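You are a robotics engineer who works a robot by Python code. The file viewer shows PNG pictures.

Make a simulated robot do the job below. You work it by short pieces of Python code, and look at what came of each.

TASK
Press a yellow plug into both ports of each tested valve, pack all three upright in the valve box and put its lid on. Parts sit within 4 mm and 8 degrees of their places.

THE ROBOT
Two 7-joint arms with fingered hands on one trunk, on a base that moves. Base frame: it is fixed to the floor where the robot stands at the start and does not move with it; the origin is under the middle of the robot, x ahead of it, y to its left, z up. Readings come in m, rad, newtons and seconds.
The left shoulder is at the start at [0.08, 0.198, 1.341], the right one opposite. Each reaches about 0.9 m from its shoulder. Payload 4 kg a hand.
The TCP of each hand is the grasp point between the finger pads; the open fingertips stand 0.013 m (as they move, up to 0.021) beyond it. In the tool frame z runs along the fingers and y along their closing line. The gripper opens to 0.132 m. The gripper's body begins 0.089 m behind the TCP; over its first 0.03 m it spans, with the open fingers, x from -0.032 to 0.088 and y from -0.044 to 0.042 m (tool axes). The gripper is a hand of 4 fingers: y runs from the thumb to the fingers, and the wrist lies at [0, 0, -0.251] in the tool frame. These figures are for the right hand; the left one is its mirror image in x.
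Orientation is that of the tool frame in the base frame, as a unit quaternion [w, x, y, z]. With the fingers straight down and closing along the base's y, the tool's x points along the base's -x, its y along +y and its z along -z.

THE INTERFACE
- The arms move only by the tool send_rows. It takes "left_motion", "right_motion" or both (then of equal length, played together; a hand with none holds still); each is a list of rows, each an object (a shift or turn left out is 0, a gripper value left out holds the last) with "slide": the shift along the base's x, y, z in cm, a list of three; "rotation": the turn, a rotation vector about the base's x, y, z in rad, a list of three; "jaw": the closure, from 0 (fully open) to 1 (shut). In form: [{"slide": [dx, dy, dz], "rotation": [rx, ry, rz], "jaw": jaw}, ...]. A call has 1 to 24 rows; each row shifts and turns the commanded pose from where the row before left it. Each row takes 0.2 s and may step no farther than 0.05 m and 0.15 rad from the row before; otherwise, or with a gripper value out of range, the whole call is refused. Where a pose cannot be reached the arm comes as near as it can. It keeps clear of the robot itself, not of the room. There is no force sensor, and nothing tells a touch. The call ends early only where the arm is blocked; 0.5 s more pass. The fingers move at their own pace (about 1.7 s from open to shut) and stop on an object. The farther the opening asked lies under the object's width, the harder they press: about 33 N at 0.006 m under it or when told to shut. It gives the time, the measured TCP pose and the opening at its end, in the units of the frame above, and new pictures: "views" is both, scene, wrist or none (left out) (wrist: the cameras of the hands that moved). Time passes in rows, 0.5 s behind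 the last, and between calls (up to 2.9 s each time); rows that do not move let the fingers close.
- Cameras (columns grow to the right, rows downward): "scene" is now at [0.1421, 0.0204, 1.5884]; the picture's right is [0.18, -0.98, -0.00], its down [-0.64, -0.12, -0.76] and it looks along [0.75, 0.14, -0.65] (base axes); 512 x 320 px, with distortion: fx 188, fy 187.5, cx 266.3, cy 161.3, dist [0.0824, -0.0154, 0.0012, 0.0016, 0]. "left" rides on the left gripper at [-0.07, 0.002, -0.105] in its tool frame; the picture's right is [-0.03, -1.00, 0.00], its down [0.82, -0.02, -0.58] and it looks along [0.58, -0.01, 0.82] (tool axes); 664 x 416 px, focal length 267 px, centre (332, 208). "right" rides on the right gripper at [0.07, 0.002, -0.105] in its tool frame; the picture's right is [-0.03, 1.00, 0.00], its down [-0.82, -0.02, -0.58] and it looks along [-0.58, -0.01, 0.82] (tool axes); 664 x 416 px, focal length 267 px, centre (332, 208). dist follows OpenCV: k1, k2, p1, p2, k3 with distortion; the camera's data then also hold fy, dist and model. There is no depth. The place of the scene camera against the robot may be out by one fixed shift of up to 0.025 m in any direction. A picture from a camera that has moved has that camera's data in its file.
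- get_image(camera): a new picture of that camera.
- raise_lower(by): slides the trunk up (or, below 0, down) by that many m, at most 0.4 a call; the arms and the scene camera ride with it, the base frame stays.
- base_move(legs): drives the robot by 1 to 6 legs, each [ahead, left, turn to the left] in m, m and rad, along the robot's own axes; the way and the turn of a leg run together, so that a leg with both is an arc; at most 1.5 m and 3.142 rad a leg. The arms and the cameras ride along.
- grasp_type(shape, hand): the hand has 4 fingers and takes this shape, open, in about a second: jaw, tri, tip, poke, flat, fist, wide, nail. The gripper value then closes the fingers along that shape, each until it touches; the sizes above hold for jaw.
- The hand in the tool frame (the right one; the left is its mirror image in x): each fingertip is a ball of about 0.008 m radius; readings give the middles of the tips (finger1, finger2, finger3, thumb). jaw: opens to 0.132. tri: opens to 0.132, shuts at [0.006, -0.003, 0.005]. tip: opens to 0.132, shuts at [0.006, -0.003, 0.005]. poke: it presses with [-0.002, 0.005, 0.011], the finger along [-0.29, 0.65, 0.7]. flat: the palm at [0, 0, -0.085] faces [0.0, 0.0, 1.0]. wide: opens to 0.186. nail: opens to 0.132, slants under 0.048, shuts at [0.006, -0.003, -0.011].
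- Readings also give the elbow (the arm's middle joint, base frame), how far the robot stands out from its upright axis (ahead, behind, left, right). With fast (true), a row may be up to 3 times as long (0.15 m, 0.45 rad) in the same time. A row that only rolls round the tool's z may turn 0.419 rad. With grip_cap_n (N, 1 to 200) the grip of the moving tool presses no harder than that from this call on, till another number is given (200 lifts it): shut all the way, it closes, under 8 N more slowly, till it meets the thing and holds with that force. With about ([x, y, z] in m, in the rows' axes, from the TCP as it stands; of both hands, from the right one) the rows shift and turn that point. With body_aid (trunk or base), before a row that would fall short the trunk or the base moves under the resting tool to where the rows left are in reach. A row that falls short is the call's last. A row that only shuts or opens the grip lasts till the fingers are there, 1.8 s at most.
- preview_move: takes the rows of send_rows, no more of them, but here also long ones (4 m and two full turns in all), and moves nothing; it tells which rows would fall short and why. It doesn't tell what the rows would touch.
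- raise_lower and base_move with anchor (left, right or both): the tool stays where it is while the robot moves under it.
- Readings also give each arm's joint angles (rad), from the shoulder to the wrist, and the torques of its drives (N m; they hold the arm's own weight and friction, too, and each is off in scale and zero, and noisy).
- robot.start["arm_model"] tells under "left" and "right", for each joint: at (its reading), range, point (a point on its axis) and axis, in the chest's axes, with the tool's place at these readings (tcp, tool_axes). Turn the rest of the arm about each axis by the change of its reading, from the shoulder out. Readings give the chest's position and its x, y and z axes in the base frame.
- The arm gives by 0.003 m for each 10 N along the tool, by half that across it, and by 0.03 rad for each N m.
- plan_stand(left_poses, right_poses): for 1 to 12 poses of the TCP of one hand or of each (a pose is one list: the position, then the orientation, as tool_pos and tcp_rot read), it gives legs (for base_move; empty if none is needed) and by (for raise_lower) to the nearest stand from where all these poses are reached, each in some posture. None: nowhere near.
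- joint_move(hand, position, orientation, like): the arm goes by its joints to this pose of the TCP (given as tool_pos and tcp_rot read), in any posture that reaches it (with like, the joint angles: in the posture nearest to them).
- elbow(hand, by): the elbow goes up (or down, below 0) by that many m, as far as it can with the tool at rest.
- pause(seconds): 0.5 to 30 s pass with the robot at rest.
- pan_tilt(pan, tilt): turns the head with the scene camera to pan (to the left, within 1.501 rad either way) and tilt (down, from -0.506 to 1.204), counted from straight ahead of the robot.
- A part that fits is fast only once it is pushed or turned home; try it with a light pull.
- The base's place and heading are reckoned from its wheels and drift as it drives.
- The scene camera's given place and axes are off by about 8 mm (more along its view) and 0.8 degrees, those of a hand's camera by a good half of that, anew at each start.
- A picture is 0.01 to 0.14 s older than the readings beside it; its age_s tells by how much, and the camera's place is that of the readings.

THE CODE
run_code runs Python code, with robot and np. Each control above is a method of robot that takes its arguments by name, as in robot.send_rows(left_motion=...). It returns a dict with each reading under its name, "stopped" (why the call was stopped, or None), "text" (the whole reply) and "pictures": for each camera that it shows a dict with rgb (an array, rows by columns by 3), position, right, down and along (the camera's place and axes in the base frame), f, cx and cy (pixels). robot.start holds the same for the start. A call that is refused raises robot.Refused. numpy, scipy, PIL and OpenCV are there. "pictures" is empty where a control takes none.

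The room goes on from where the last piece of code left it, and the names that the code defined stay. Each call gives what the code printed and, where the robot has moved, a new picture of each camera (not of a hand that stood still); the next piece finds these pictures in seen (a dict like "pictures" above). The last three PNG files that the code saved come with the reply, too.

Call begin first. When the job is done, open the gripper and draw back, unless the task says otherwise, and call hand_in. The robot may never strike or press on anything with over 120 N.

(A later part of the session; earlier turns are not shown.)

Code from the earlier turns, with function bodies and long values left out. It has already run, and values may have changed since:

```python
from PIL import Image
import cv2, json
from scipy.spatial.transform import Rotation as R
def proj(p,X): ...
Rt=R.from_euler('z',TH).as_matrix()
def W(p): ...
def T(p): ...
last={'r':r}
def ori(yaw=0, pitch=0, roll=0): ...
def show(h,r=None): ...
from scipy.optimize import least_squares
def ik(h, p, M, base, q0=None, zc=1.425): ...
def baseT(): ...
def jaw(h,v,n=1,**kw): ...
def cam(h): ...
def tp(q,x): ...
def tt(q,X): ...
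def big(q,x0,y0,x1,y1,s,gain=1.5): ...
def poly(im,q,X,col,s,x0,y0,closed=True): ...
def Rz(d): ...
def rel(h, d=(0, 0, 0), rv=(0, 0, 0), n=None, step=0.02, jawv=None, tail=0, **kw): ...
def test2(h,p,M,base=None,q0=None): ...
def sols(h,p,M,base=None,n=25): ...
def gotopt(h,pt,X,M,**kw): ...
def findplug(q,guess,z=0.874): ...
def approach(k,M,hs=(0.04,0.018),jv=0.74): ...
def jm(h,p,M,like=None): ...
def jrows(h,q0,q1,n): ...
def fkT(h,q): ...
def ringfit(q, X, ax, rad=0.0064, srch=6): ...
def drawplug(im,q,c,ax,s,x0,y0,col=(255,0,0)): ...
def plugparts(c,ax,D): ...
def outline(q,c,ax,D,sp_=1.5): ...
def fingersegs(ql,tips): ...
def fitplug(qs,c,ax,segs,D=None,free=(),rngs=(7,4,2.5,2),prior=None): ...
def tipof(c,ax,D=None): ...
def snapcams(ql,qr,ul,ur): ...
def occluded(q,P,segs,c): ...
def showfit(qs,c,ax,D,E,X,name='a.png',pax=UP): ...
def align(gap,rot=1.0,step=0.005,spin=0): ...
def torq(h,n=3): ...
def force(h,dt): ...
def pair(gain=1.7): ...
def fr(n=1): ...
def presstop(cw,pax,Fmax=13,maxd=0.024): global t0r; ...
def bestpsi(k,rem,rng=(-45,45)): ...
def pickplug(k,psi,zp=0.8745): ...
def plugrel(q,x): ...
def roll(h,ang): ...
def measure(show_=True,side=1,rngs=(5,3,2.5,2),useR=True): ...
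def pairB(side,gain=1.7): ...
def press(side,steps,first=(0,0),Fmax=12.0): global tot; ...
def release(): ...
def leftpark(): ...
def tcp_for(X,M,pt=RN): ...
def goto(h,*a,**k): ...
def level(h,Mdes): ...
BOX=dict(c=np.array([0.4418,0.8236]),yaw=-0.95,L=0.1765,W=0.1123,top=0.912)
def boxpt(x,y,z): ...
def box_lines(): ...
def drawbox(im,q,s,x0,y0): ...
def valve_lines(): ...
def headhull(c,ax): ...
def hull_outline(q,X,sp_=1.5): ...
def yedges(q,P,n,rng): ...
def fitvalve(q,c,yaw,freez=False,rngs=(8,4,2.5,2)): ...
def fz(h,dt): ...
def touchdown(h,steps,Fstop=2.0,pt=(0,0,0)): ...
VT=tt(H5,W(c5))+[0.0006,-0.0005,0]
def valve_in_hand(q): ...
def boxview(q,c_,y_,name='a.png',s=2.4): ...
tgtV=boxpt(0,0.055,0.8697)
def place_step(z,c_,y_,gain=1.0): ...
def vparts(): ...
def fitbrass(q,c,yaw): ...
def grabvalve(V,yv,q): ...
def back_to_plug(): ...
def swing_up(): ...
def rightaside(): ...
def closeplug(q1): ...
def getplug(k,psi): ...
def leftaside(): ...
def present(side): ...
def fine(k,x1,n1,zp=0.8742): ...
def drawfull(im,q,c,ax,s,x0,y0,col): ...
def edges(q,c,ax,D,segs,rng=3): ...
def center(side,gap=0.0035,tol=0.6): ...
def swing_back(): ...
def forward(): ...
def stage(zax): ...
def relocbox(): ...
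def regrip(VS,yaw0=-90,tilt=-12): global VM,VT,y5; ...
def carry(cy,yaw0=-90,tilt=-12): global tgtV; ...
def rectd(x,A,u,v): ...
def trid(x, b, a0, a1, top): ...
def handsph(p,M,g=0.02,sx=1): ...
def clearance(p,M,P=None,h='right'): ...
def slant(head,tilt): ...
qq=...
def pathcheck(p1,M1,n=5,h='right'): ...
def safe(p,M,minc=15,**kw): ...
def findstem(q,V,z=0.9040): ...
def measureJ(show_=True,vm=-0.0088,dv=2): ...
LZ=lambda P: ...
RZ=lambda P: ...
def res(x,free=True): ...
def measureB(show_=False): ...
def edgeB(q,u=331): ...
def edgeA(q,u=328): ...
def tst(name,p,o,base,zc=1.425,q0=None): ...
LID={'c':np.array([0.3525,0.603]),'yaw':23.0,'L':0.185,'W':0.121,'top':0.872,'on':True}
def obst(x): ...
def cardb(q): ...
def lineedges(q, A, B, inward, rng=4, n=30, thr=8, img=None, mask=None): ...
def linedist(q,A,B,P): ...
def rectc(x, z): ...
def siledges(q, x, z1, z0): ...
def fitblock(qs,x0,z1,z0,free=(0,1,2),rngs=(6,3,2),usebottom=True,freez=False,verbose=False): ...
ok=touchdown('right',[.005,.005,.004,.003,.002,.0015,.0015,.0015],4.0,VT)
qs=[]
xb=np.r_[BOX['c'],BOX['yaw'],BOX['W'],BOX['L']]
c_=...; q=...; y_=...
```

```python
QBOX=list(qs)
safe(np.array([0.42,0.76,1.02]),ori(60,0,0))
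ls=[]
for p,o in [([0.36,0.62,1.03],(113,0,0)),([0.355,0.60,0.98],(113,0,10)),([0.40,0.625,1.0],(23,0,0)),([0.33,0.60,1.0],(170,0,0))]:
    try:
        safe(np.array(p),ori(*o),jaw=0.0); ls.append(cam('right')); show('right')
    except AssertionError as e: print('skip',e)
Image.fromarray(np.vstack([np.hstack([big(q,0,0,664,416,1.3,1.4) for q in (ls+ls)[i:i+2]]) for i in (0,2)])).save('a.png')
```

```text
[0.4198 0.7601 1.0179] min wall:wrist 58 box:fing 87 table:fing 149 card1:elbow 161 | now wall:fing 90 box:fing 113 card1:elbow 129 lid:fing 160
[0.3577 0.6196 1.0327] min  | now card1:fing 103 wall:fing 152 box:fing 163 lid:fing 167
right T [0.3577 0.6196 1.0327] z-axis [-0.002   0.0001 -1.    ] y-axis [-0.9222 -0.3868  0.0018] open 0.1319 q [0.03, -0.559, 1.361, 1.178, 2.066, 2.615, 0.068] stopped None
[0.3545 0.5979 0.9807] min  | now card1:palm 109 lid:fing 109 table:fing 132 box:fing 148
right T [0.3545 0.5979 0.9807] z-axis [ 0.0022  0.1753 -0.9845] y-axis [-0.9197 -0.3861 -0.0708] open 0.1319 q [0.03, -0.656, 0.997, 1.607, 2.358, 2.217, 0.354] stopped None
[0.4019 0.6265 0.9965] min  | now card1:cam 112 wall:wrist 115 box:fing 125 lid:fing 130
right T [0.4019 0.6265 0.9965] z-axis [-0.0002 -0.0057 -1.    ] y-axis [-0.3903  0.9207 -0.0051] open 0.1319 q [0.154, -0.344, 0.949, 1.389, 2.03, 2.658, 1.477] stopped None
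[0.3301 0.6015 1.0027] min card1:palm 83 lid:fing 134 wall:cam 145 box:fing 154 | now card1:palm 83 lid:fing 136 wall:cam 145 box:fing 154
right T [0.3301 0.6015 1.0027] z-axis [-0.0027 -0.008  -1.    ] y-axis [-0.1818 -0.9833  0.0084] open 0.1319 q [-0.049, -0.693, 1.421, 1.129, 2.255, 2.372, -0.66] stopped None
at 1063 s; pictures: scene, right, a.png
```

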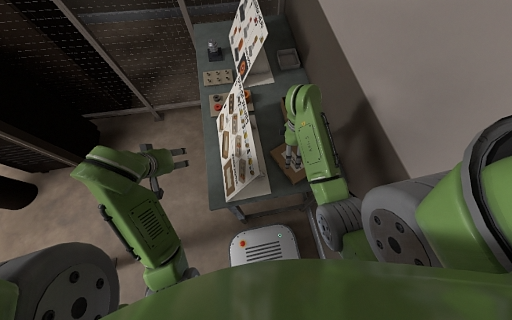

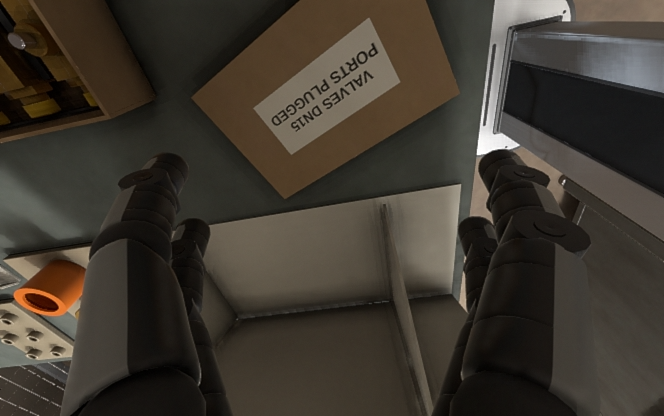

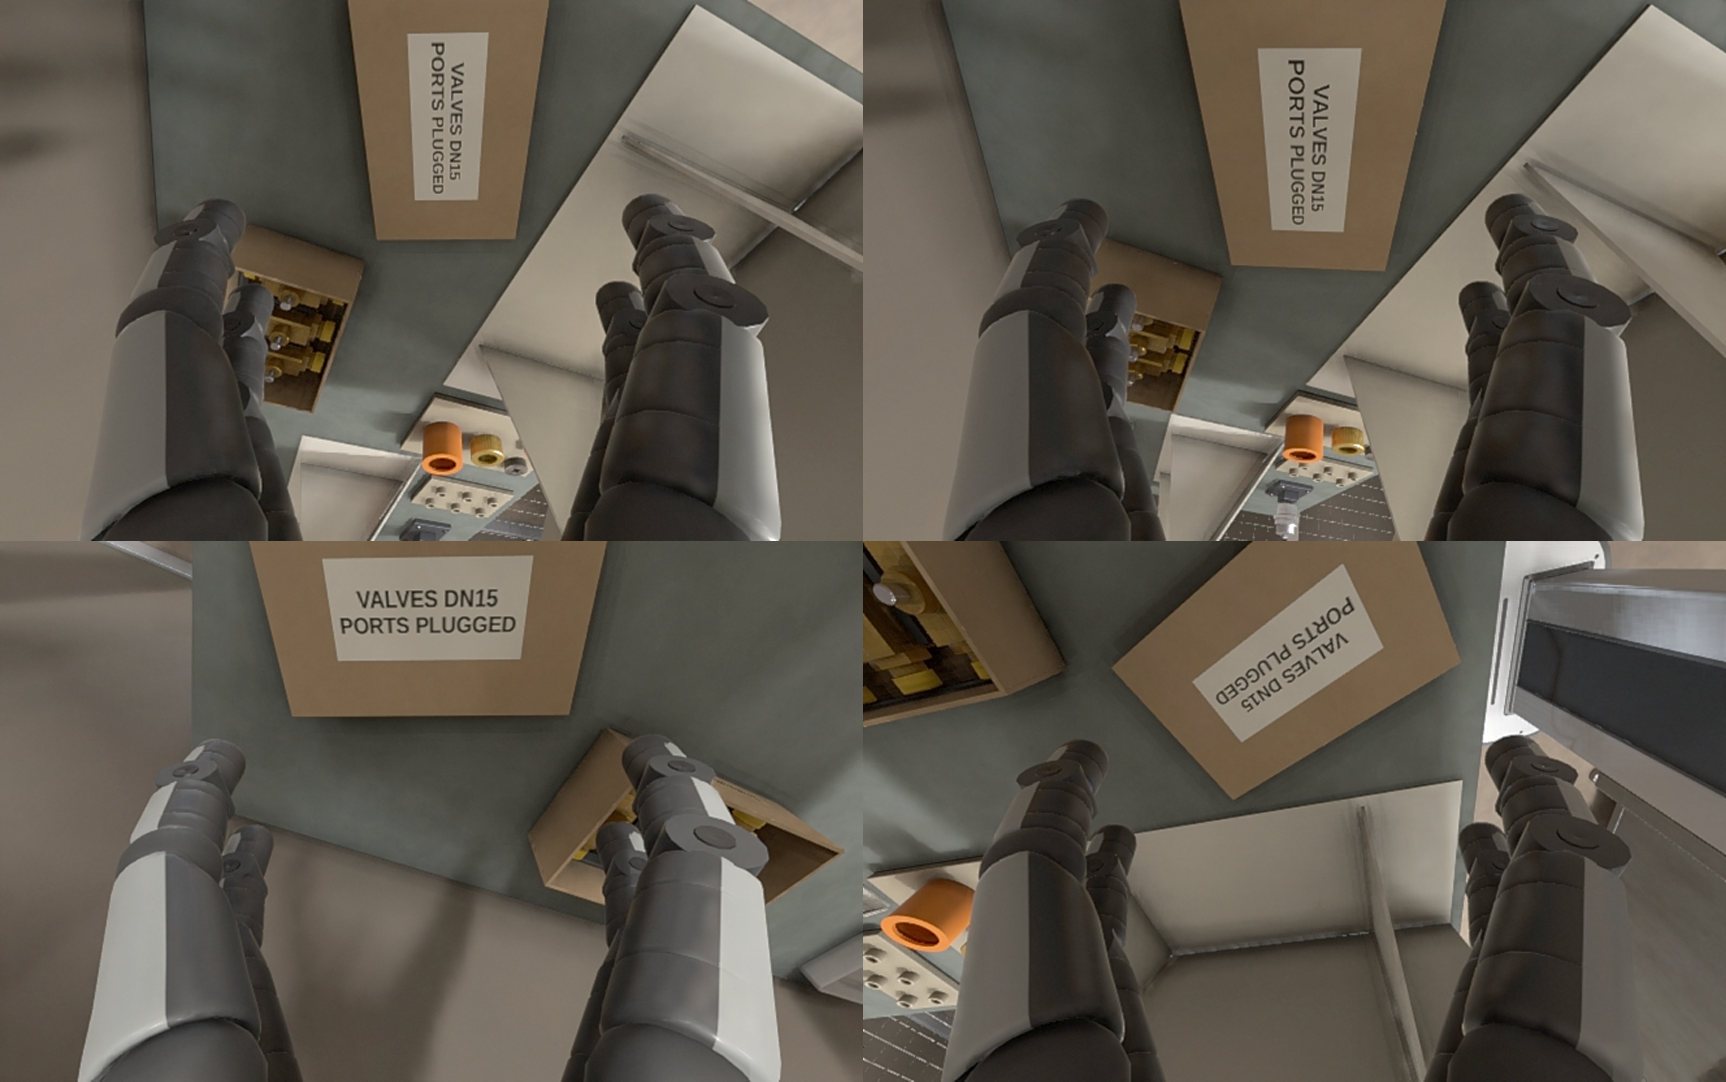

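```python
xl=np.r_[LID['c'],LID['yaw'],LID['W'],LID['L']]
x,z1,e=fitblock(ls,xl,0.872,0.85,free=(0,1,2,3,4),freez=True,verbose=True,rngs=(8,5,3,2)); print(x,z1,e)
for q in ls: print(fitblock([q],x,z1,0.85,verbose=True))
# label corners for height
safe(np.array([0.36,0.62,1.02]),ori(113,0,0))
safe(np.array([0.40,0.66,0.97]),ori(100,0,0)); 
try:
    safe(np.array([0.42,0.69,0.93]),ori(-110,0,0))
except AssertionError as e: print('skip',e)
q=cam('right'); show('right')
im=big(q,0,0,664,416,2,1.5)
for z in (z1,0.85): poly(im,q,np.array(rectc(x,z)),(0,255,0),2,0,0)
Image.fromarray(im).save('a.png')
```

```text
[[0, 27, 30, 26], [0, 27, 30, 27], [23, 30, 22, 0], [17, 17, 30, 30]]
[ 0.3531  0.6042 22.5931  0.1197  0.1838] 0.875674886571105 0.21632037595137504
[[0, 27, 30, 27]]
(array([ 0.353 ,  0.6047, 22.4965,  0.1197,  0.1838]), np.float64(0.875674886571105), np.float64(0.20686367380624165))
[[0, 27, 30, 27]]
(array([ 0.3533,  0.6043, 22.6087,  0.1197,  0.1838]), np.float64(0.875674886571105), np.float64(0.05099288713926311))
[[23, 30, 22, 0]]
(array([ 0.3528,  0.6042, 22.5446,  0.1197,  0.1838]), np.float64(0.875674886571105), np.float64(0.06977118907758262))
[[17, 17, 30, 30]]
(array([ 0.3531,  0.6039, 22.4983,  0.1197,  0.1838]), np.float64(0.875674886571105), np.float64(0.06007854913853607))
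[0.359  0.6199 1.0192] min card1:palm 90 lid:fing 140 wall:cam 143 box:fing 153 | now card1:fing 107 wall:fing 151 box:fing 152 lid:fing 153
[0.3999 0.6616 0.9686] min box:fing 92 lid:fing 104 wall:fing 111 table:fing 127 | now box:fing 90 lid:fing 103 wall:fing 111 table:fing 125
[0.42   0.6898 0.9311] min box:fing 39 lid:fing 64 table:fing 87 wall:fing 89 | now box:fing 40 lid:fing 65 table:fing 88 wall:fing 89
right T [0.42   0.6898 0.9311] z-axis [-0.0024 -0.0055 -1.    ] y-axis [ 0.9381 -0.3464 -0.0004] open 0.1319 q [0.171, -0.223, 1.154, 0.728, 2.457, 2.044, -2.072] stopped None
at 1072 s; pictures: scene, right, a.png
```

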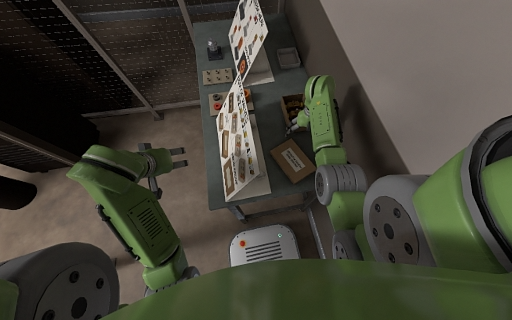

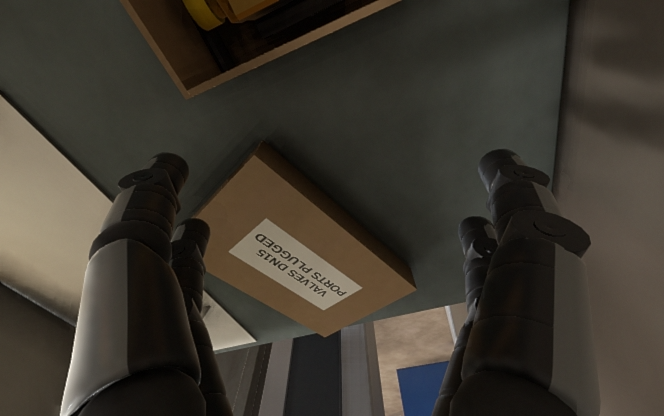

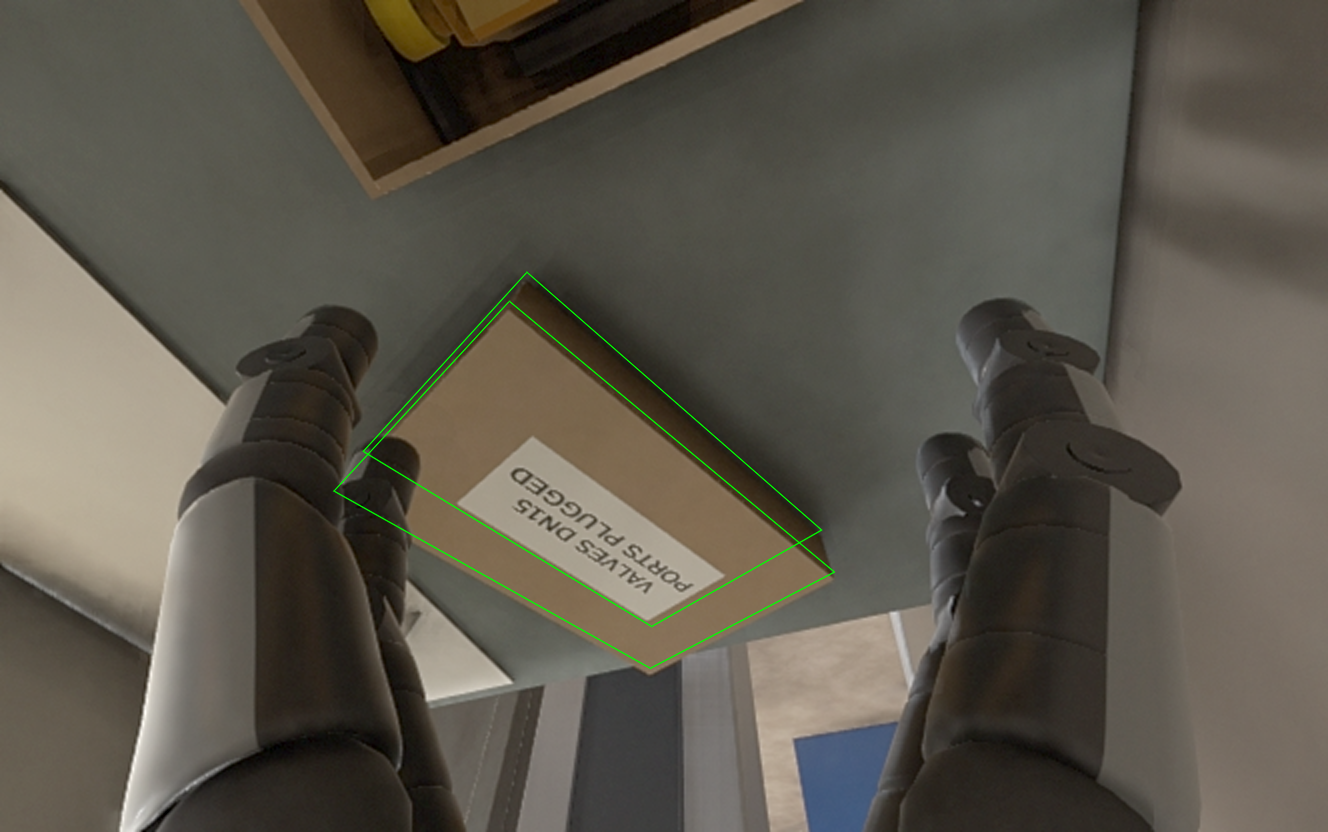

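```python
ls.append(q)
safe(np.array([0.39,0.66,0.98]),ori(-80,0,0)); ls.append(cam('right')); show('right')
safe(np.array([0.385,0.68,0.95]),ori(-80,0,0)); ls.append(cam('right')); show('right')
x2,z2,e=fitblock(ls,x,z1,0.85,free=(0,1,2,3,4),freez=True,verbose=True,rngs=(8,5,3,2)); print(x2,z2,e)
for q in ls: print(fitblock([q],x2,z2,0.85,verbose=False))
im=big(q,0,0,664,416,2,1.5)
for z in (z2,0.85): poly(im,q,np.array(rectc(x2,z)),(0,255,0),2,0,0)
Image.fromarray(im).save('a.png')
```

```text
[0.3899 0.6569 0.9783] min box:fing 53 lid:fing 75 wall:fing 96 table:fing 98 | now box:fing 101 lid:fing 112 wall:fing 121 table:fing 135
right T [0.3899 0.6569 0.9783] z-axis [-0.0008  0.0082 -1.    ] y-axis [0.9847 0.1745 0.0007] open 0.1319 q [0.112, -0.48, 1.442, 0.777, 2.396, 2.149, -2.606] stopped None
[0.3844 0.6819 0.9506] min box:fing 64 lid:fing 84 table:fing 107 wall:fing 126 | now box:fing 63 lid:fing 85 table:fing 107 wall:fing 126
right T [0.3844 0.6819 0.9506] z-axis [-0.0006 -0.004  -1.    ] y-axis [ 0.985   0.1726 -0.0013] open 0.1319 q [0.094, -0.319, 1.3, 0.695, 2.443, 2.068, -2.539] stopped None
[[0, 27, 30, 27], [0, 27, 30, 27], [23, 30, 22, 0], [17, 18, 30, 30], [30, 0, 26, 25], [30, 30, 30, 30], [30, 11, 30, 26]]
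[ 0.3536  0.6036 22.513   0.1174  0.18  ] 0.8796379246943161 0.47743240594147207
(array([ 0.3532,  0.6044, 22.4843,  0.1174,  0.18  ]), np.float64(0.8796379246943161), np.float64(0.4836636177027947))
(array([ 0.3539,  0.6024, 22.6109,  0.1174,  0.18  ]), np.float64(0.8796379246943161), np.float64(0.06200006289058126))
(array([ 0.3526,  0.6042, 22.5588,  0.1174,  0.18  ]), np.float64(0.8796379246943161), np.float64(0.1574015044049507))
(array([ 0.3539,  0.6036, 22.5199,  0.1174,  0.18  ]), np.float64(0.8796379246943161), np.float64(0.18528368048550223))
(array([ 0.3531,  0.6031, 22.2215,  0.1174,  0.18  ]), np.float64(0.8796379246943161), np.float64(0.2451669946389269))
(array([ 0.3542,  0.6036, 22.5696,  0.1174,  0.18  ]), np.float64(0.8796379246943161), np.float64(0.3295249346551268))
(array([ 0.3522,  0.6027, 22.5576,  0.1174,  0.18  ]), np.float64(0.8796379246943161), np.float64(0.42898928783825896))
at 1074 s; pictures: scene, right, a.png
```

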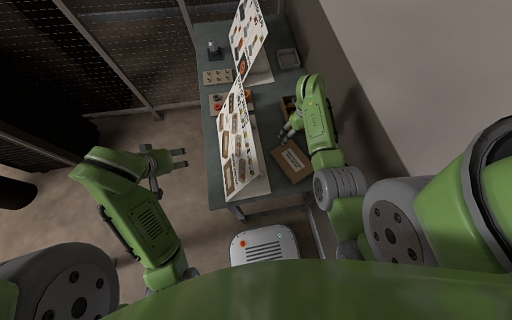

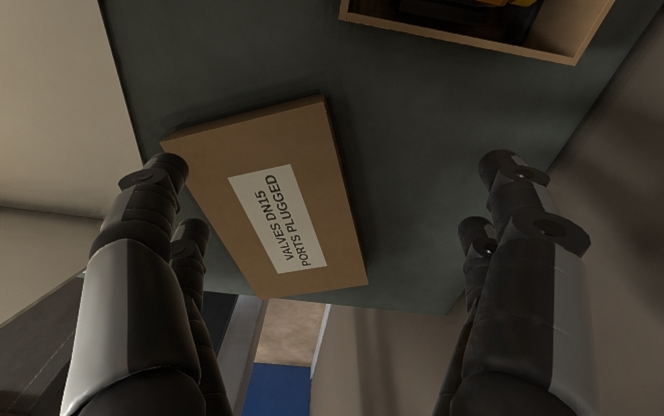

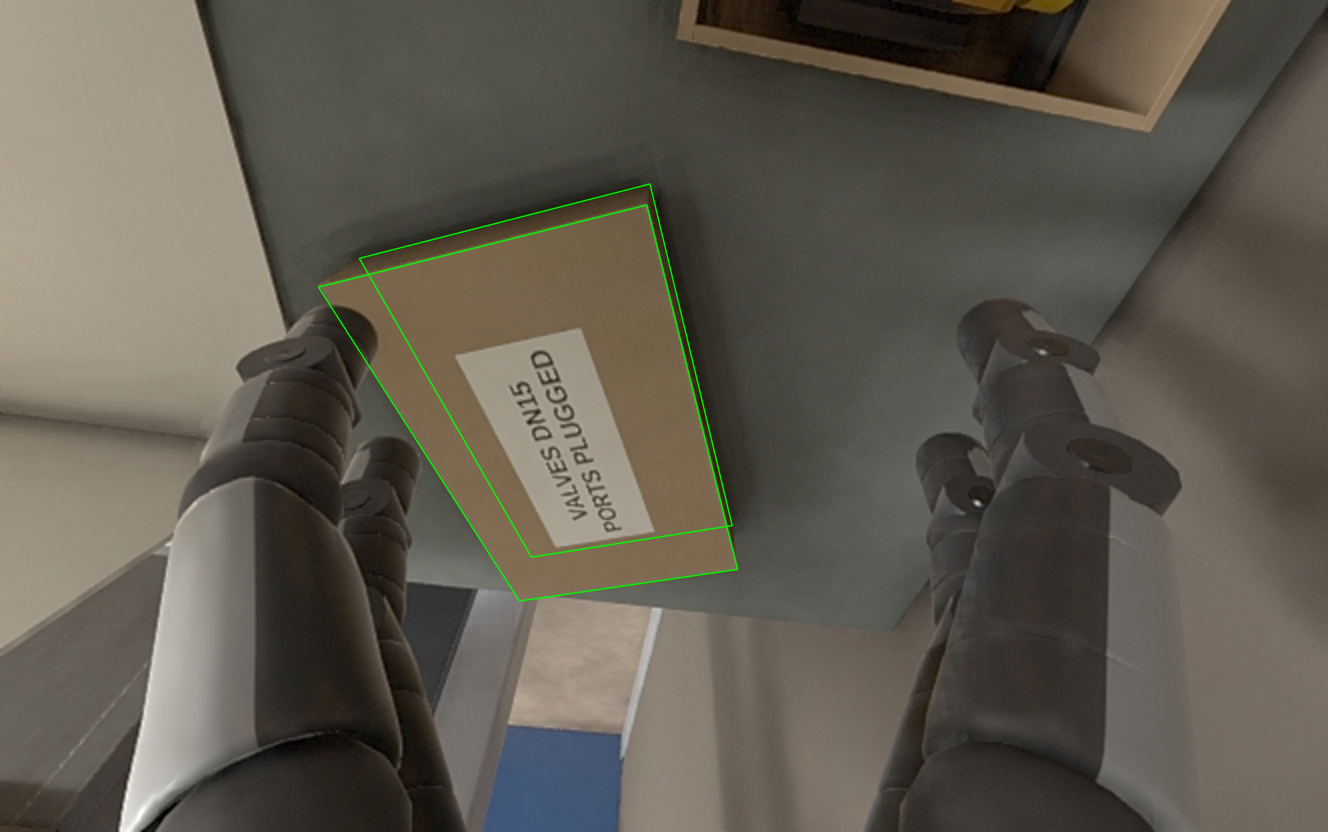

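```python
LID.update(c=np.array([0.3533,0.6038]),yaw=22.55,top=0.878,W=0.1185,L=0.182)
uL=np.array([-np.sin(np.radians(22.55)),np.cos(np.radians(22.55)),0])
PG=np.r_[LID['c'],0.868]+uL*0.055; Mg=ori(22.55-90,0,0); print(PG)
safe(PG+[0,0,0.075],Mg); qa=cam('right'); show('right')
rv,p=level('right',Mg); rel('right',PG+[0,0,0.034]-p,rv,step=0.012,tail=1); qb=cam('right'); show('right')
xl=np.r_[LID['c'],LID['yaw'],LID['W'],LID['L']]
for q in (qa,qb):
    x,z,e=fitblock([q],xl,0.878,0.85,verbose=True); print(x,e,'lid centre in tool',tt(q,W(np.r_[x[:2],0.878])))
im=big(qb,0,0,664,416,2,1.7)
for z in (0.878,0.85): poly(im,qb,np.array(rectc(x,z)),(0,255,0),2,0,0)
Image.fromarray(im).save('a.png')
```

```text
[0.3322 0.6546 0.868 ]
[0.3314 0.6528 0.9409] min box:fing 65 lid:fing 83 table:fing 106 card1:fore 131 | now lid:fing 75 box:fing 77 card1:palm 89 table:fing 98
right T [0.3314 0.6528 0.9409] z-axis [ 0.0038 -0.0062 -1.    ] y-axis [0.9239 0.3827 0.0011] open 0.1319 q [-0.038, -0.464, 1.349, 0.778, 2.45, 2.047, -2.615] stopped None
right T [0.3328 0.6558 0.9035] z-axis [-0.0059  0.0022 -1.    ] y-axis [ 0.9246  0.381  -0.0046] open 0.1319 q [-0.035, -0.412, 1.23, 0.766, 2.524, 1.925, -2.552] stopped None
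[[29, 30, 28, 30]]
[ 0.3524  0.6042 22.5294  0.1185  0.182 ] 0.34365892839931755 lid centre in tool [-0.0533  0.0005  0.0632]
[[30, 30, 22, 28]]
[ 0.3532  0.6029 22.5227  0.1185  0.182 ] 0.40195593905294374 lid centre in tool [-0.0558  0.0006  0.0253]
at 1076 s; pictures: scene, right, a.png
```

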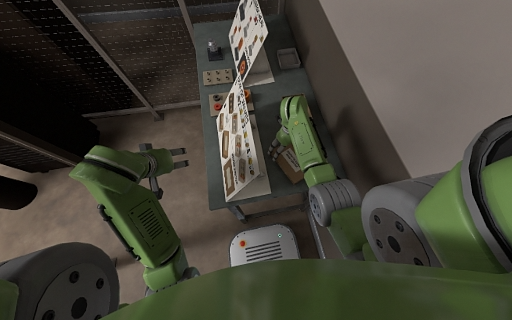

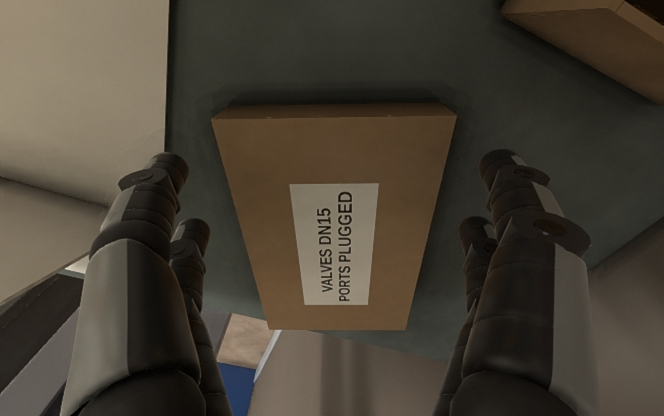

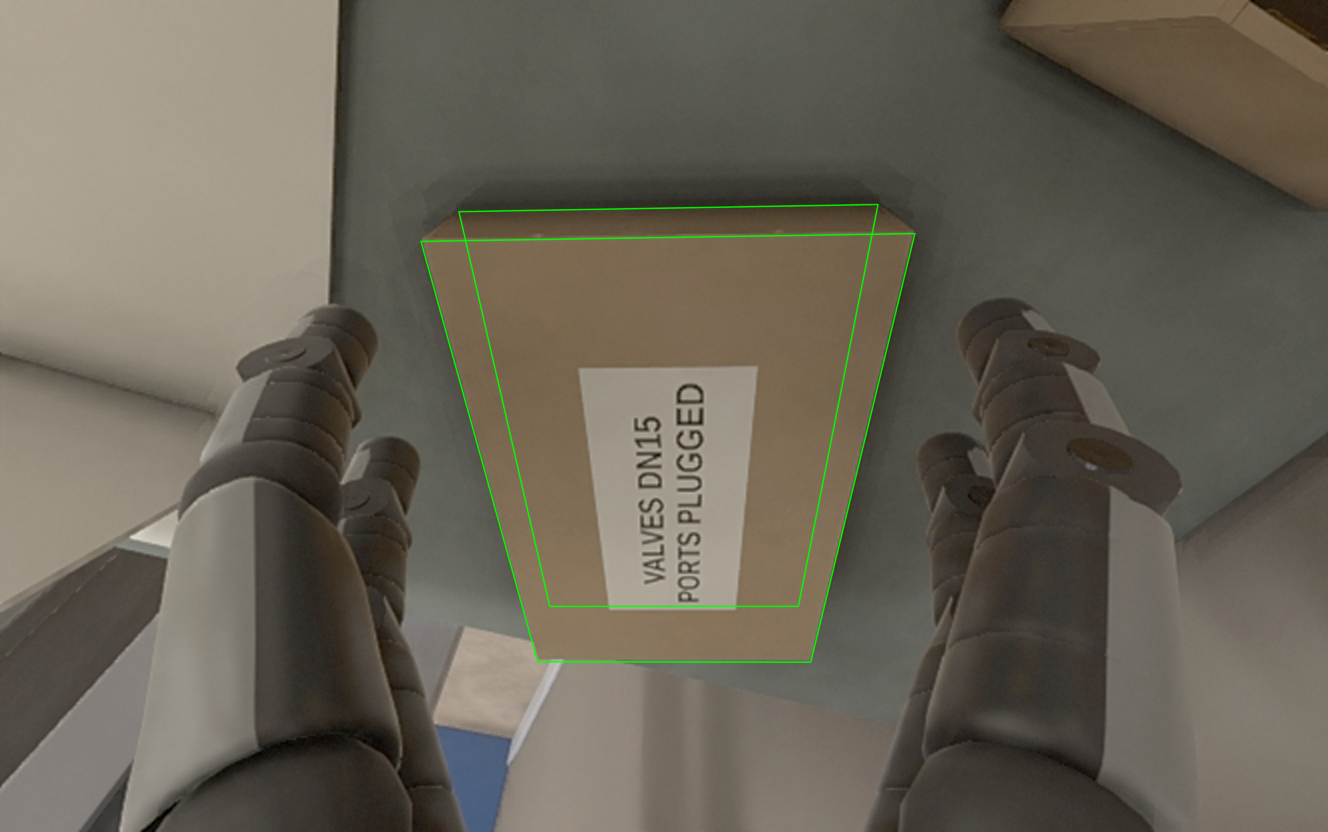

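```python
t0=torq('right',3)
rv,p=level('right',Mg); rel('right',(PG+[0,0,0.016]-p),rv*0.7,step=0.006,tail=1); print(force('right',torq('right',2)-t0).round(1))
rv,p=level('right',Mg); rel('right',(PG+[0,0,0.001]-p)*[0.6,0.6,1],rv*0.6,step=0.004,tail=1); print(force('right',torq('right',2)-t0).round(1))
q0=cam('right'); print(T(q0['tcp']),T(q0['M'][:,2]))
r=jaw('right',1.0,6,grip_cap_n=7); print(r['right_fingertips'],r['right_opening'])
r=jaw('right',1.0,3,grip_cap_n=18); print(r['right_fingertips'],r['right_opening'])
qg=cam('right')
Image.fromarray(np.vstack([big(q,100,80,564,260,3,1.9) for q in (q0,qg)])).save('a.png')
```

```text
[ 0.2 -1.3  1.5]
[ 0.2 -1.5  1.9]
[0.3333 0.656  0.8695] [ 0.0043 -0.0002 -1.    ]
[[0.018, 0.0648, 0.0072], [-0.0177, 0.0653, 0.0058], [-0.0178, -0.0662, 0.0047], [0.0188, -0.0661, 0.0064]] 0.1159
[[0.0179, 0.0637, 0.0064], [-0.0175, 0.0634, 0.0062], [-0.0181, -0.065, 0.0052], [0.0183, -0.0655, 0.0059]] 0.1154
at 1085 s; pictures: scene, right, a.png
```

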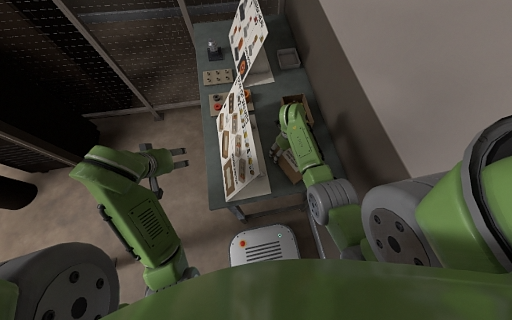

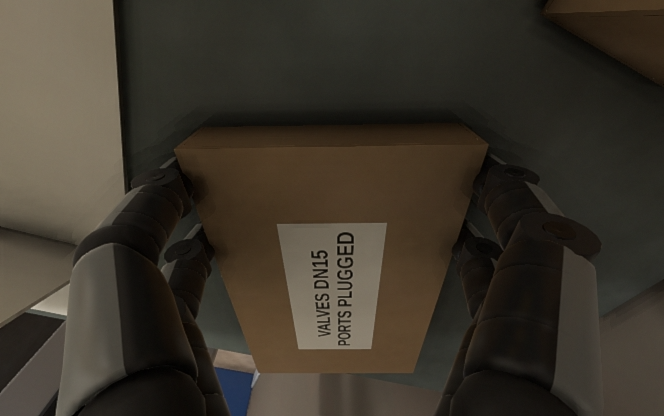

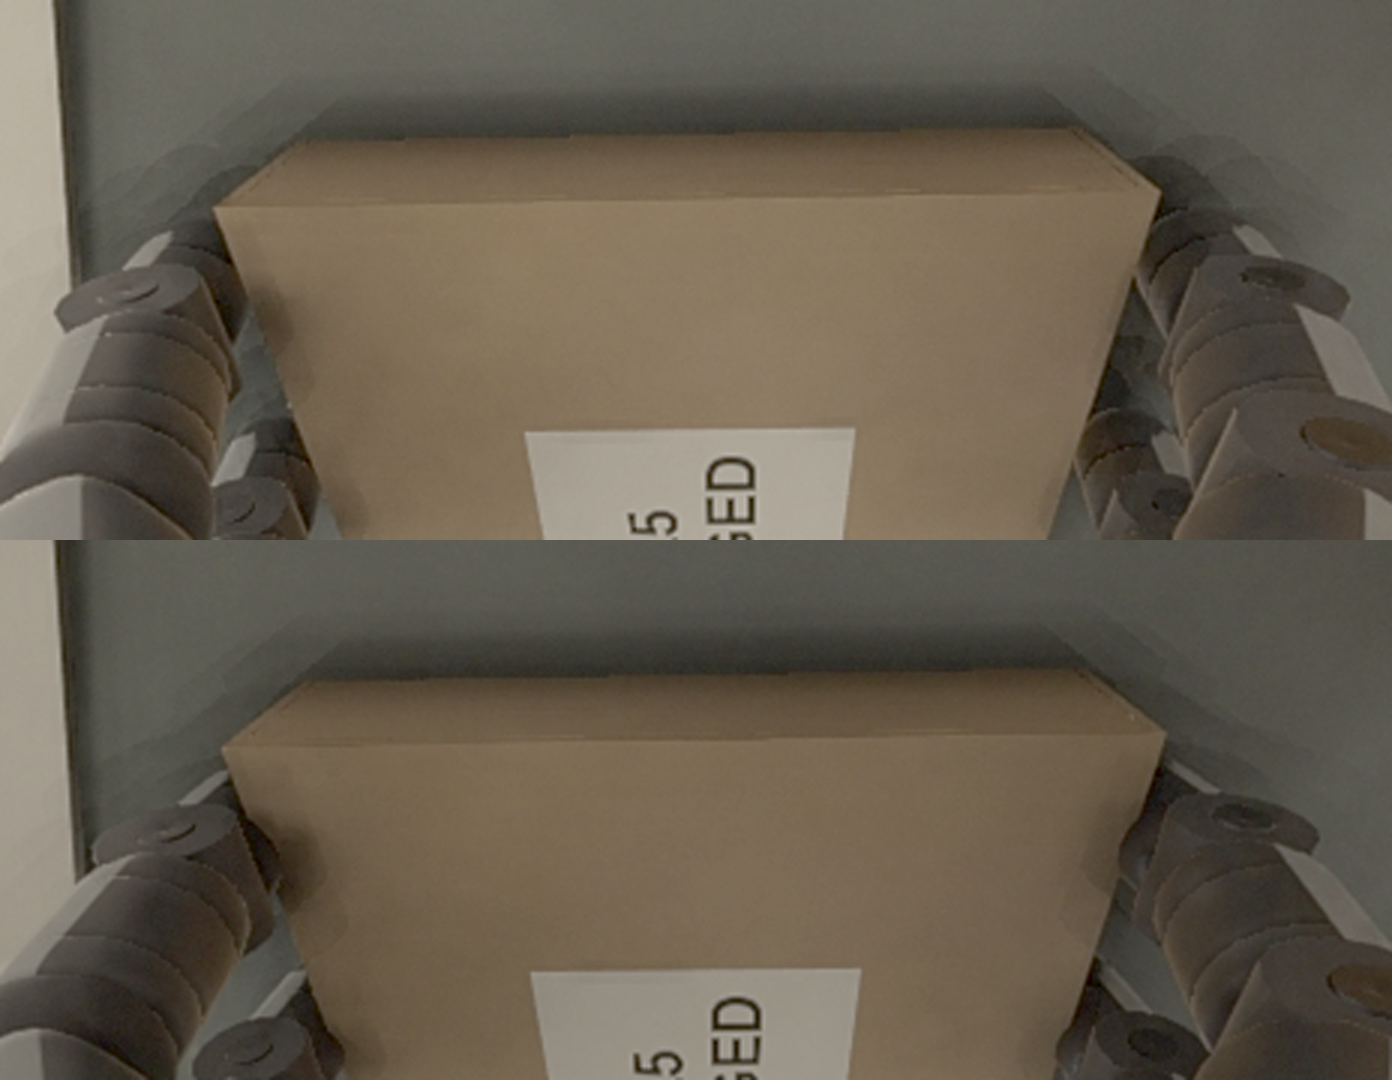

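```python
def labelc(q):
    g=q['rgb'].astype(float); sat=(g[...,0]-g[...,2])/(g.sum(2)+10)
    m=((sat<0.075)&(g.mean(2)>np.percentile(g[235:340,300:370].mean(2),75)*0.75)).astype(np.uint8); m[:200]=0; m[365:]=0; m[:,:262]=0; m[:,402:]=0
    m=cv2.morphologyEx(m,cv2.MORPH_CLOSE,np.ones((9,9))); n,lab,st,cen=cv2.connectedComponentsWithStats(m); i=1+np.argmax(st[1:,4]); return st[i],cen[i]
print(labelc(qg))
rel('right',[0,0,0.012],step=0.004,tail=2); q1=cam('right'); print(labelc(q1))
rel('right',[0,0,0.06],step=0.012,tail=2); q2=cam('right'); print(labelc(q2),last['r']['right_fingertips'])
Image.fromarray(np.hstack([big(q,150,100,514,400,2.5,1.9) for q in (qg,q2)])).save('a.png')
```

```text
(array([  283,   224,   103,   125, 10163], dtype=int32), array([335.6769, 286.1137]))
(array([  279,   223,   106,   126, 10908], dtype=int32), array([333.7529, 282.9354]))
(array([ 278,  224,   99,  125, 7356], dtype=int32), array([329.1011, 296.0646])) [[0.0179, 0.0637, 0.0064], [-0.0175, 0.0634, 0.0062], [-0.0181, -0.065, 0.0052], [0.0183, -0.0655, 0.0059]]
at 1088 s; pictures: scene, right, a.png
```

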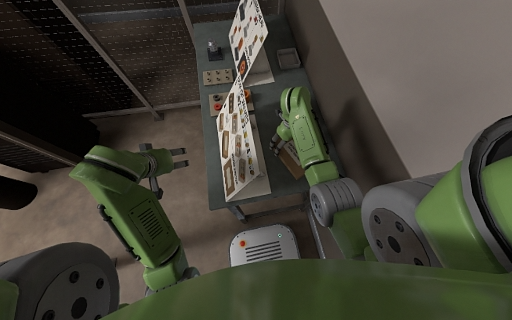

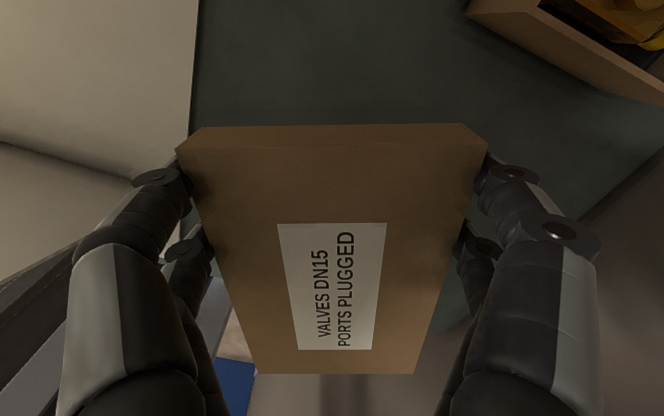

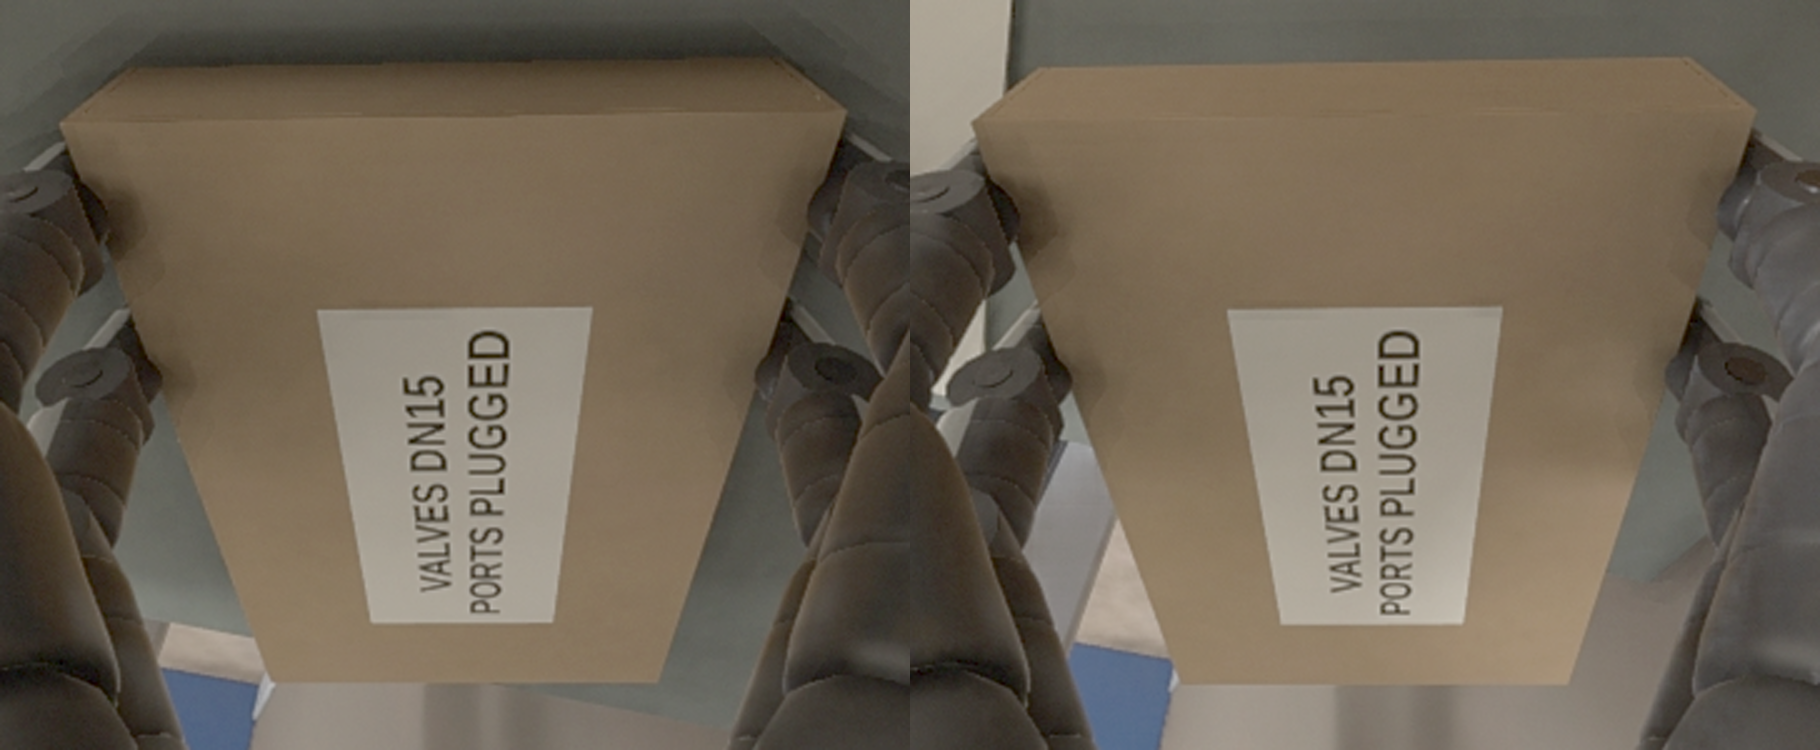

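```python
Z=lambda u,v:np.array([150+(u+0.5)/2.5-0.5,100+(v+0.5)/2.5-0.5])
cor={(-1,1,1):Z(61,123),(1,1,1):Z(846,112),(-1,1,0):Z(128,69),(1,1,0):Z(778,58),(-1,-1,1):Z(272,682),(1,-1,1):Z(659,682)}
def lidpt(x,k): return W(np.r_[x[:2],0.85]+R.from_euler('z',x[2],degrees=True).apply([k[0]*x[3]/2,k[1]*x[4]/2,k[2]*x[5]]))
s=least_squares(lambda x:np.concatenate([proj(qg,lidpt(x,k))-u for k,u in cor.items()]),[0.353,0.604,22.5,0.119,0.183,0.026],x_scale=[.001,.001,.3,.001,.001,.001]); print(s.x,s.fun.round(2))
XL=s.x
LT=tt(qg,W(np.r_[XL[:2],0.85])); LM=qg['M'].T@Rt@R.from_euler('z',XL[2]+180,degrees=True).as_matrix(); print(LT,LM)
LID['on']=False
# turn about the lid's centre
def lidpose(c,yaw):  # c: bottom centre in T
    M=Rt@R.from_euler('z',yaw,degrees=True).as_matrix()@LM.T; return np.array(c)-T(M@LT),M
for c,yw in [([0.38,0.66,0.985],202.5),([0.385,0.68,0.985],160),([0.39,0.69,0.985],110),([0.39,0.70,0.985],60),([0.40,0.72,0.985],20),([0.42,0.78,0.975],0)]:
    p,M=lidpose(c,yw); qq,e1,e2,P=ik('right',p,M,baseT(),None if yw==202.5 else qq); print(p.round(3),qq.round(2),round(e1,3),clearance(p,M,P))
```

```text
[ 0.3557  0.6013 22.4852  0.1208  0.1862  0.0261] [-0.24  0.44 -0.07 -0.18  0.26 -0.05  0.41 -0.13  0.07  0.12 -0.57 -0.33]
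[-0.0593 -0.0003  0.0197] [[-0.0002 -1.     -0.0008]
 [-1.      0.0002  0.004 ]
 [-0.004   0.0008 -1.    ]]
[0.358 0.715 1.005] [ 0.01 -0.19  1.38  0.59  2.35  2.21 -2.76] 0.0 box:fing 100 card1:cam 105 wall:elbow 149 g1:cam 160
[0.405 0.736 1.005] [ 0.12 -0.04  1.21  0.62  2.33  2.25 -2.14] 0.0 box:fing 100 wall:fing 104 card1:elbow 139 table:fing 162
[0.446 0.71  1.005] [ 0.21 -0.1   1.15  0.81  2.26  2.36 -1.44] 0.0 wall:cam 33 box:fing 100 card1:elbow 146 table:fing 162
[0.441 0.67  1.005] [ 0.22 -0.24  1.1   1.08  2.14  2.53 -0.7 ] 0.0 wall:cam 42 box:fing 109 card1:elbow 147 table:fing 162
[0.42  0.664 1.005] [ 0.18 -0.22  0.97  1.24  2.04  2.65 -0.06] 0.0 wall:fing 89 box:fing 115 card1:elbow 140 table:fing 162
[0.42  0.721 0.995] [0.16 0.07 0.72 1.15 2.12 2.55 0.4 ] 0.0 box:fing 91 wall:fing 93 card1:elbow 123 table:fing 152
at 1088 s; pictures: none, as the robot has not moved
```

```python
for c,yw in [([0.36,0.66,0.985],200),([0.36,0.68,0.985],165),([0.358,0.69,0.985],130),([0.355,0.70,0.985],95),([0.36,0.70,0.985],60),([0.38,0.72,0.985],25),([0.42,0.79,0.975],0),([0.4315,0.8425,0.955],-0.3)]:
    p,M=lidpose(c,yw); safe(p,M,step=0.015)
show('right'); q=cam('right')
im=big(q,100,0,564,260,3,1.7); drawbox(im,q,3,100,0); Image.fromarray(im).save('a.png')
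```

```text
[0.3396 0.7171 1.0039] min box:fing 73 card1:palm 92 table:fing 110 g1:cam 141 | now card1:cam 90 box:fing 100 g1:cam 145 wall:elbow 157
[0.3754 0.7344 1.0048] min card1:fing 98 box:fing 99 g1:fing 147 wall:elbow 152 | now box:fing 100 card1:fing 125 wall:fing 135 table:fing 162
[0.404  0.7258 1.0052] min wall:cam 87 box:fing 100 card1:elbow 136 table:fing 162 | now wall:cam 86 box:fing 100 card1:elbow 134 table:fing 162
[0.4144 0.7069 1.0063] min wall:cam 60 box:fing 100 card1:elbow 137 table:fing 162 | now wall:cam 60 box:fing 102 card1:elbow 135 table:fing 163
[0.4097 0.6699 1.0037] min wall:cam 60 box:fing 103 card1:elbow 138 table:fing 163 | now wall:cam 74 box:fing 108 card1:elbow 142 table:fing 161
[0.4051 0.6671 1.0039] min wall:cam 80 box:fing 109 card1:elbow 143 table:fing 161 | now wall:fing 104 box:fing 112 card1:elbow 139 table:fing 160
[0.4219 0.731  0.9942] min box:fing 90 wall:fing 93 card1:elbow 125 table:fing 152 | now box:fing 89 wall:fing 91 card1:elbow 123 table:fing 151
[0.432  0.7829 0.976 ] min box:fing 70 wall:fing 82 card1:elbow 130 table:fing 132 | now box:fing 71 wall:fing 81 card1:elbow 128 table:fing 133
right T [0.432  0.7829 0.976 ] z-axis [-0.0024 -0.0015 -1.    ] y-axis [-1.      0.0057  0.0024] open 0.1158 q [0.164, 0.375, 0.496, 0.939, 2.316, 2.279, 0.583] stopped None
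at 1100 s; pictures: scene, right, a.png
```

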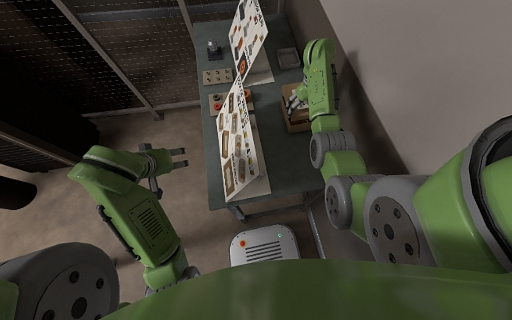

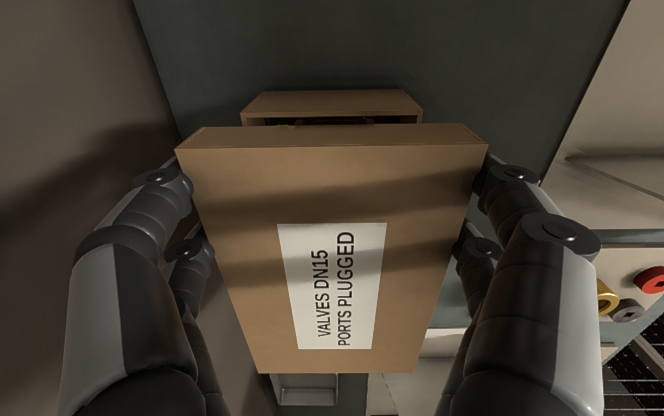

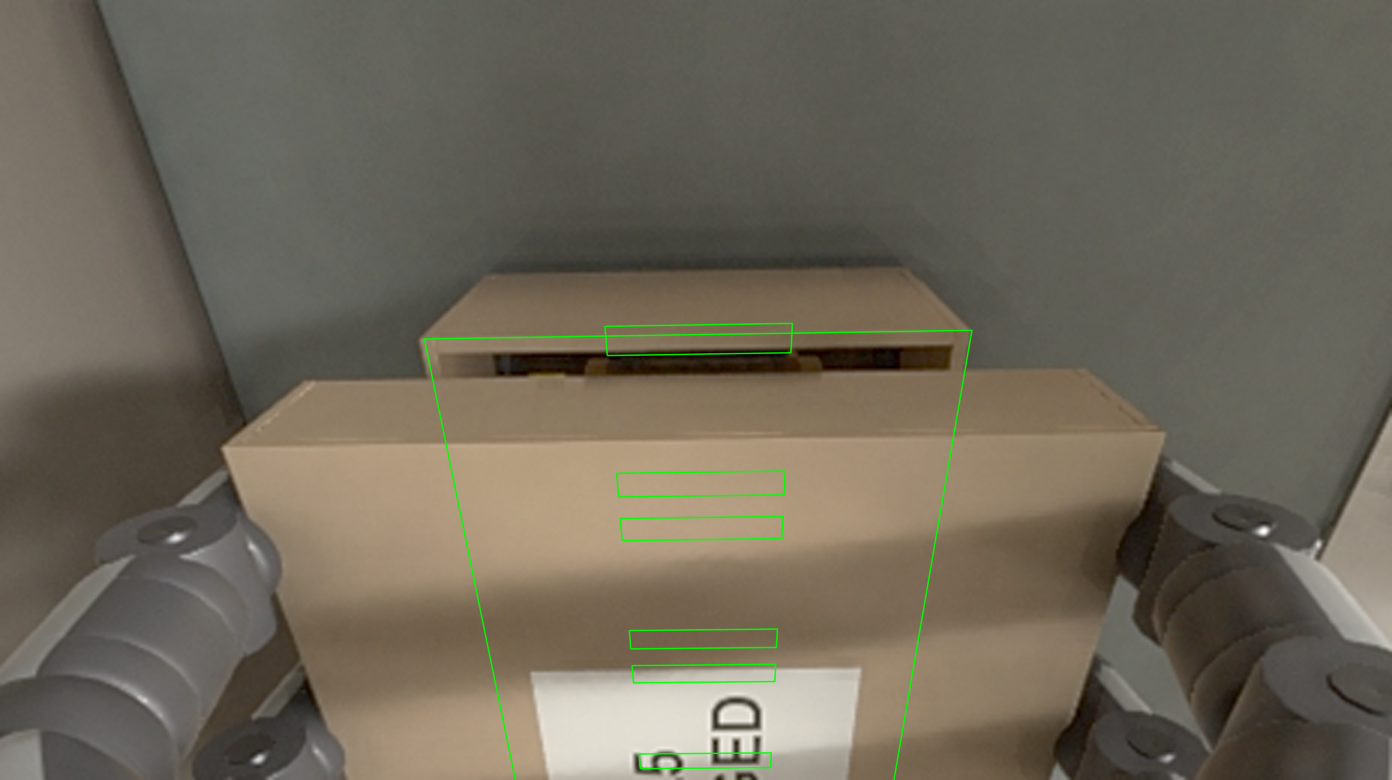

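```python
BW,BL,BH=0.112,0.176,0.0625
LW,LL,LH=0.1193,0.1836,0.0258
def facept(x,sx,h,Wd):  # x: a,b,z,yaw of the near bottom edge middle
    return W(x[:3]+R.from_euler('z',x[3],degrees=True).apply([sx*Wd/2,0,h]))
def fitface(q,x0,Wd,hv,rngs=(5,3,2),bottom=True,thr=6,img=None):
    x=np.array(x0,float); y=cardb(q) if img is None else img
    segs=lambda x:[(facept(x,-1,0,Wd),facept(x,1,0,Wd)),(facept(x,-1,0.003,Wd),facept(x,-1,hv,Wd)),(facept(x,1,0.003,Wd),facept(x,1,hv,Wd))]
    for rng in rngs:
        E=[lineedges(q,A,B,facept(x,0,hv*0.5,Wd),rng,n=(50 if i==0 else 20),thr=thr,img=y) for i,(A,B) in enumerate(segs(x))]
        s=least_squares(lambda v:np.concatenate([linedist(q,A,B,e) for (A,B),e in zip(segs(x+v*[1,1,1,500]),E)]+[v*10]),np.zeros(4),loss='soft_l1',f_scale=0.3,x_scale=0.001); x=x+s.x*[1,1,1,500]
    return x,np.median(np.abs(s.fun)),[len(e) for e in E]
# lid face in the tool frame, from the picture over the bare table
xg=np.r_[XL[:2],0.85,0]; 
Mt=q2['M']@LM; yl=np.degrees(np.arctan2(T(Mt[:,0])[1],T(Mt[:,0])[0]))
x0=np.r_[T(tp(q2,LT+LM@[0,-XL[4]/2,0])),yl]
xf,e,n=fitface(q2,x0,LW,0.024); print(xf,x0,e,n)
LF=tt(q2,W(xf[:3])); LFM=q2['M'].T@Rt@R.from_euler('z',xf[3],degrees=True).as_matrix(); print(LF,LFM[:,0])
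def lidnow(q):
    u=T(q['M']@LFM[:,0]); return np.r_[T(tp(q,LF)),np.degrees(np.arctan2(u[1],u[0]))]
def lidmeas(show_=True,hv=0.04):
    global XBF
    q=cam('right'); xb,e,n=fitface(q,XBF,BW,hv); xl=lidnow(q)
    d=R.from_euler('z',-xb[3],degrees=True).apply(xl[:3]-xb[:3])+[0,(LW-BW)/2,-BH]
    up=T(q['M']@LM[:,2])
    print('box face',xb,round(e,2),n,'| lid off mm (a,b,over rim)',(d*1000).round(2),'yaw',round(xl[3]-xb[3],2),'tilt deg',np.degrees(up[:2]).round(2))
    if show_:
        im=big(q,150,70,514,190,4,1.7)
        poly(im,q,np.array([facept(xb,-1,0,BW),facept(xb,1,0,BW),facept(xb,1,BH,BW),facept(xb,-1,BH,BW)]),(0,255,0),4,150,70)
        poly(im,q,np.array([facept(xl,-1,0,LW),facept(xl,1,0,LW),facept(xl,1,LH,LW),facept(xl,-1,LH,LW)]),(255,0,0),4,150,70)
        Image.fromarray(np.vstack([im,big(q,150,70,514,190,4,1.7)])).save('a.png')
    return q,d,xl[3]-xb[3],up
XBF=np.r_[boxpt(0,-BL/2,0.85),BOX['yaw']]
q,d,dy,up=lidmeas(hv=0.058)
```

```text
[   0.3188    0.687     0.9225 -157.538 ] [   0.3191    0.6862    0.921  -157.5424] 0.07853656001114372 [50, 20, 19]
[ 0.0346 -0.0003  0.0181] [-0.0002 -1.     -0.0024]
box face [ 0.4316  0.7538  0.8518 -0.279 ] 0.08 [50, 20, 20] | lid off mm (a,b,over rim) [-0.3  -2.55 44.39] yaw 0.11 tilt deg [-0.01  0.14]
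at 1100 s; pictures: a.png
```

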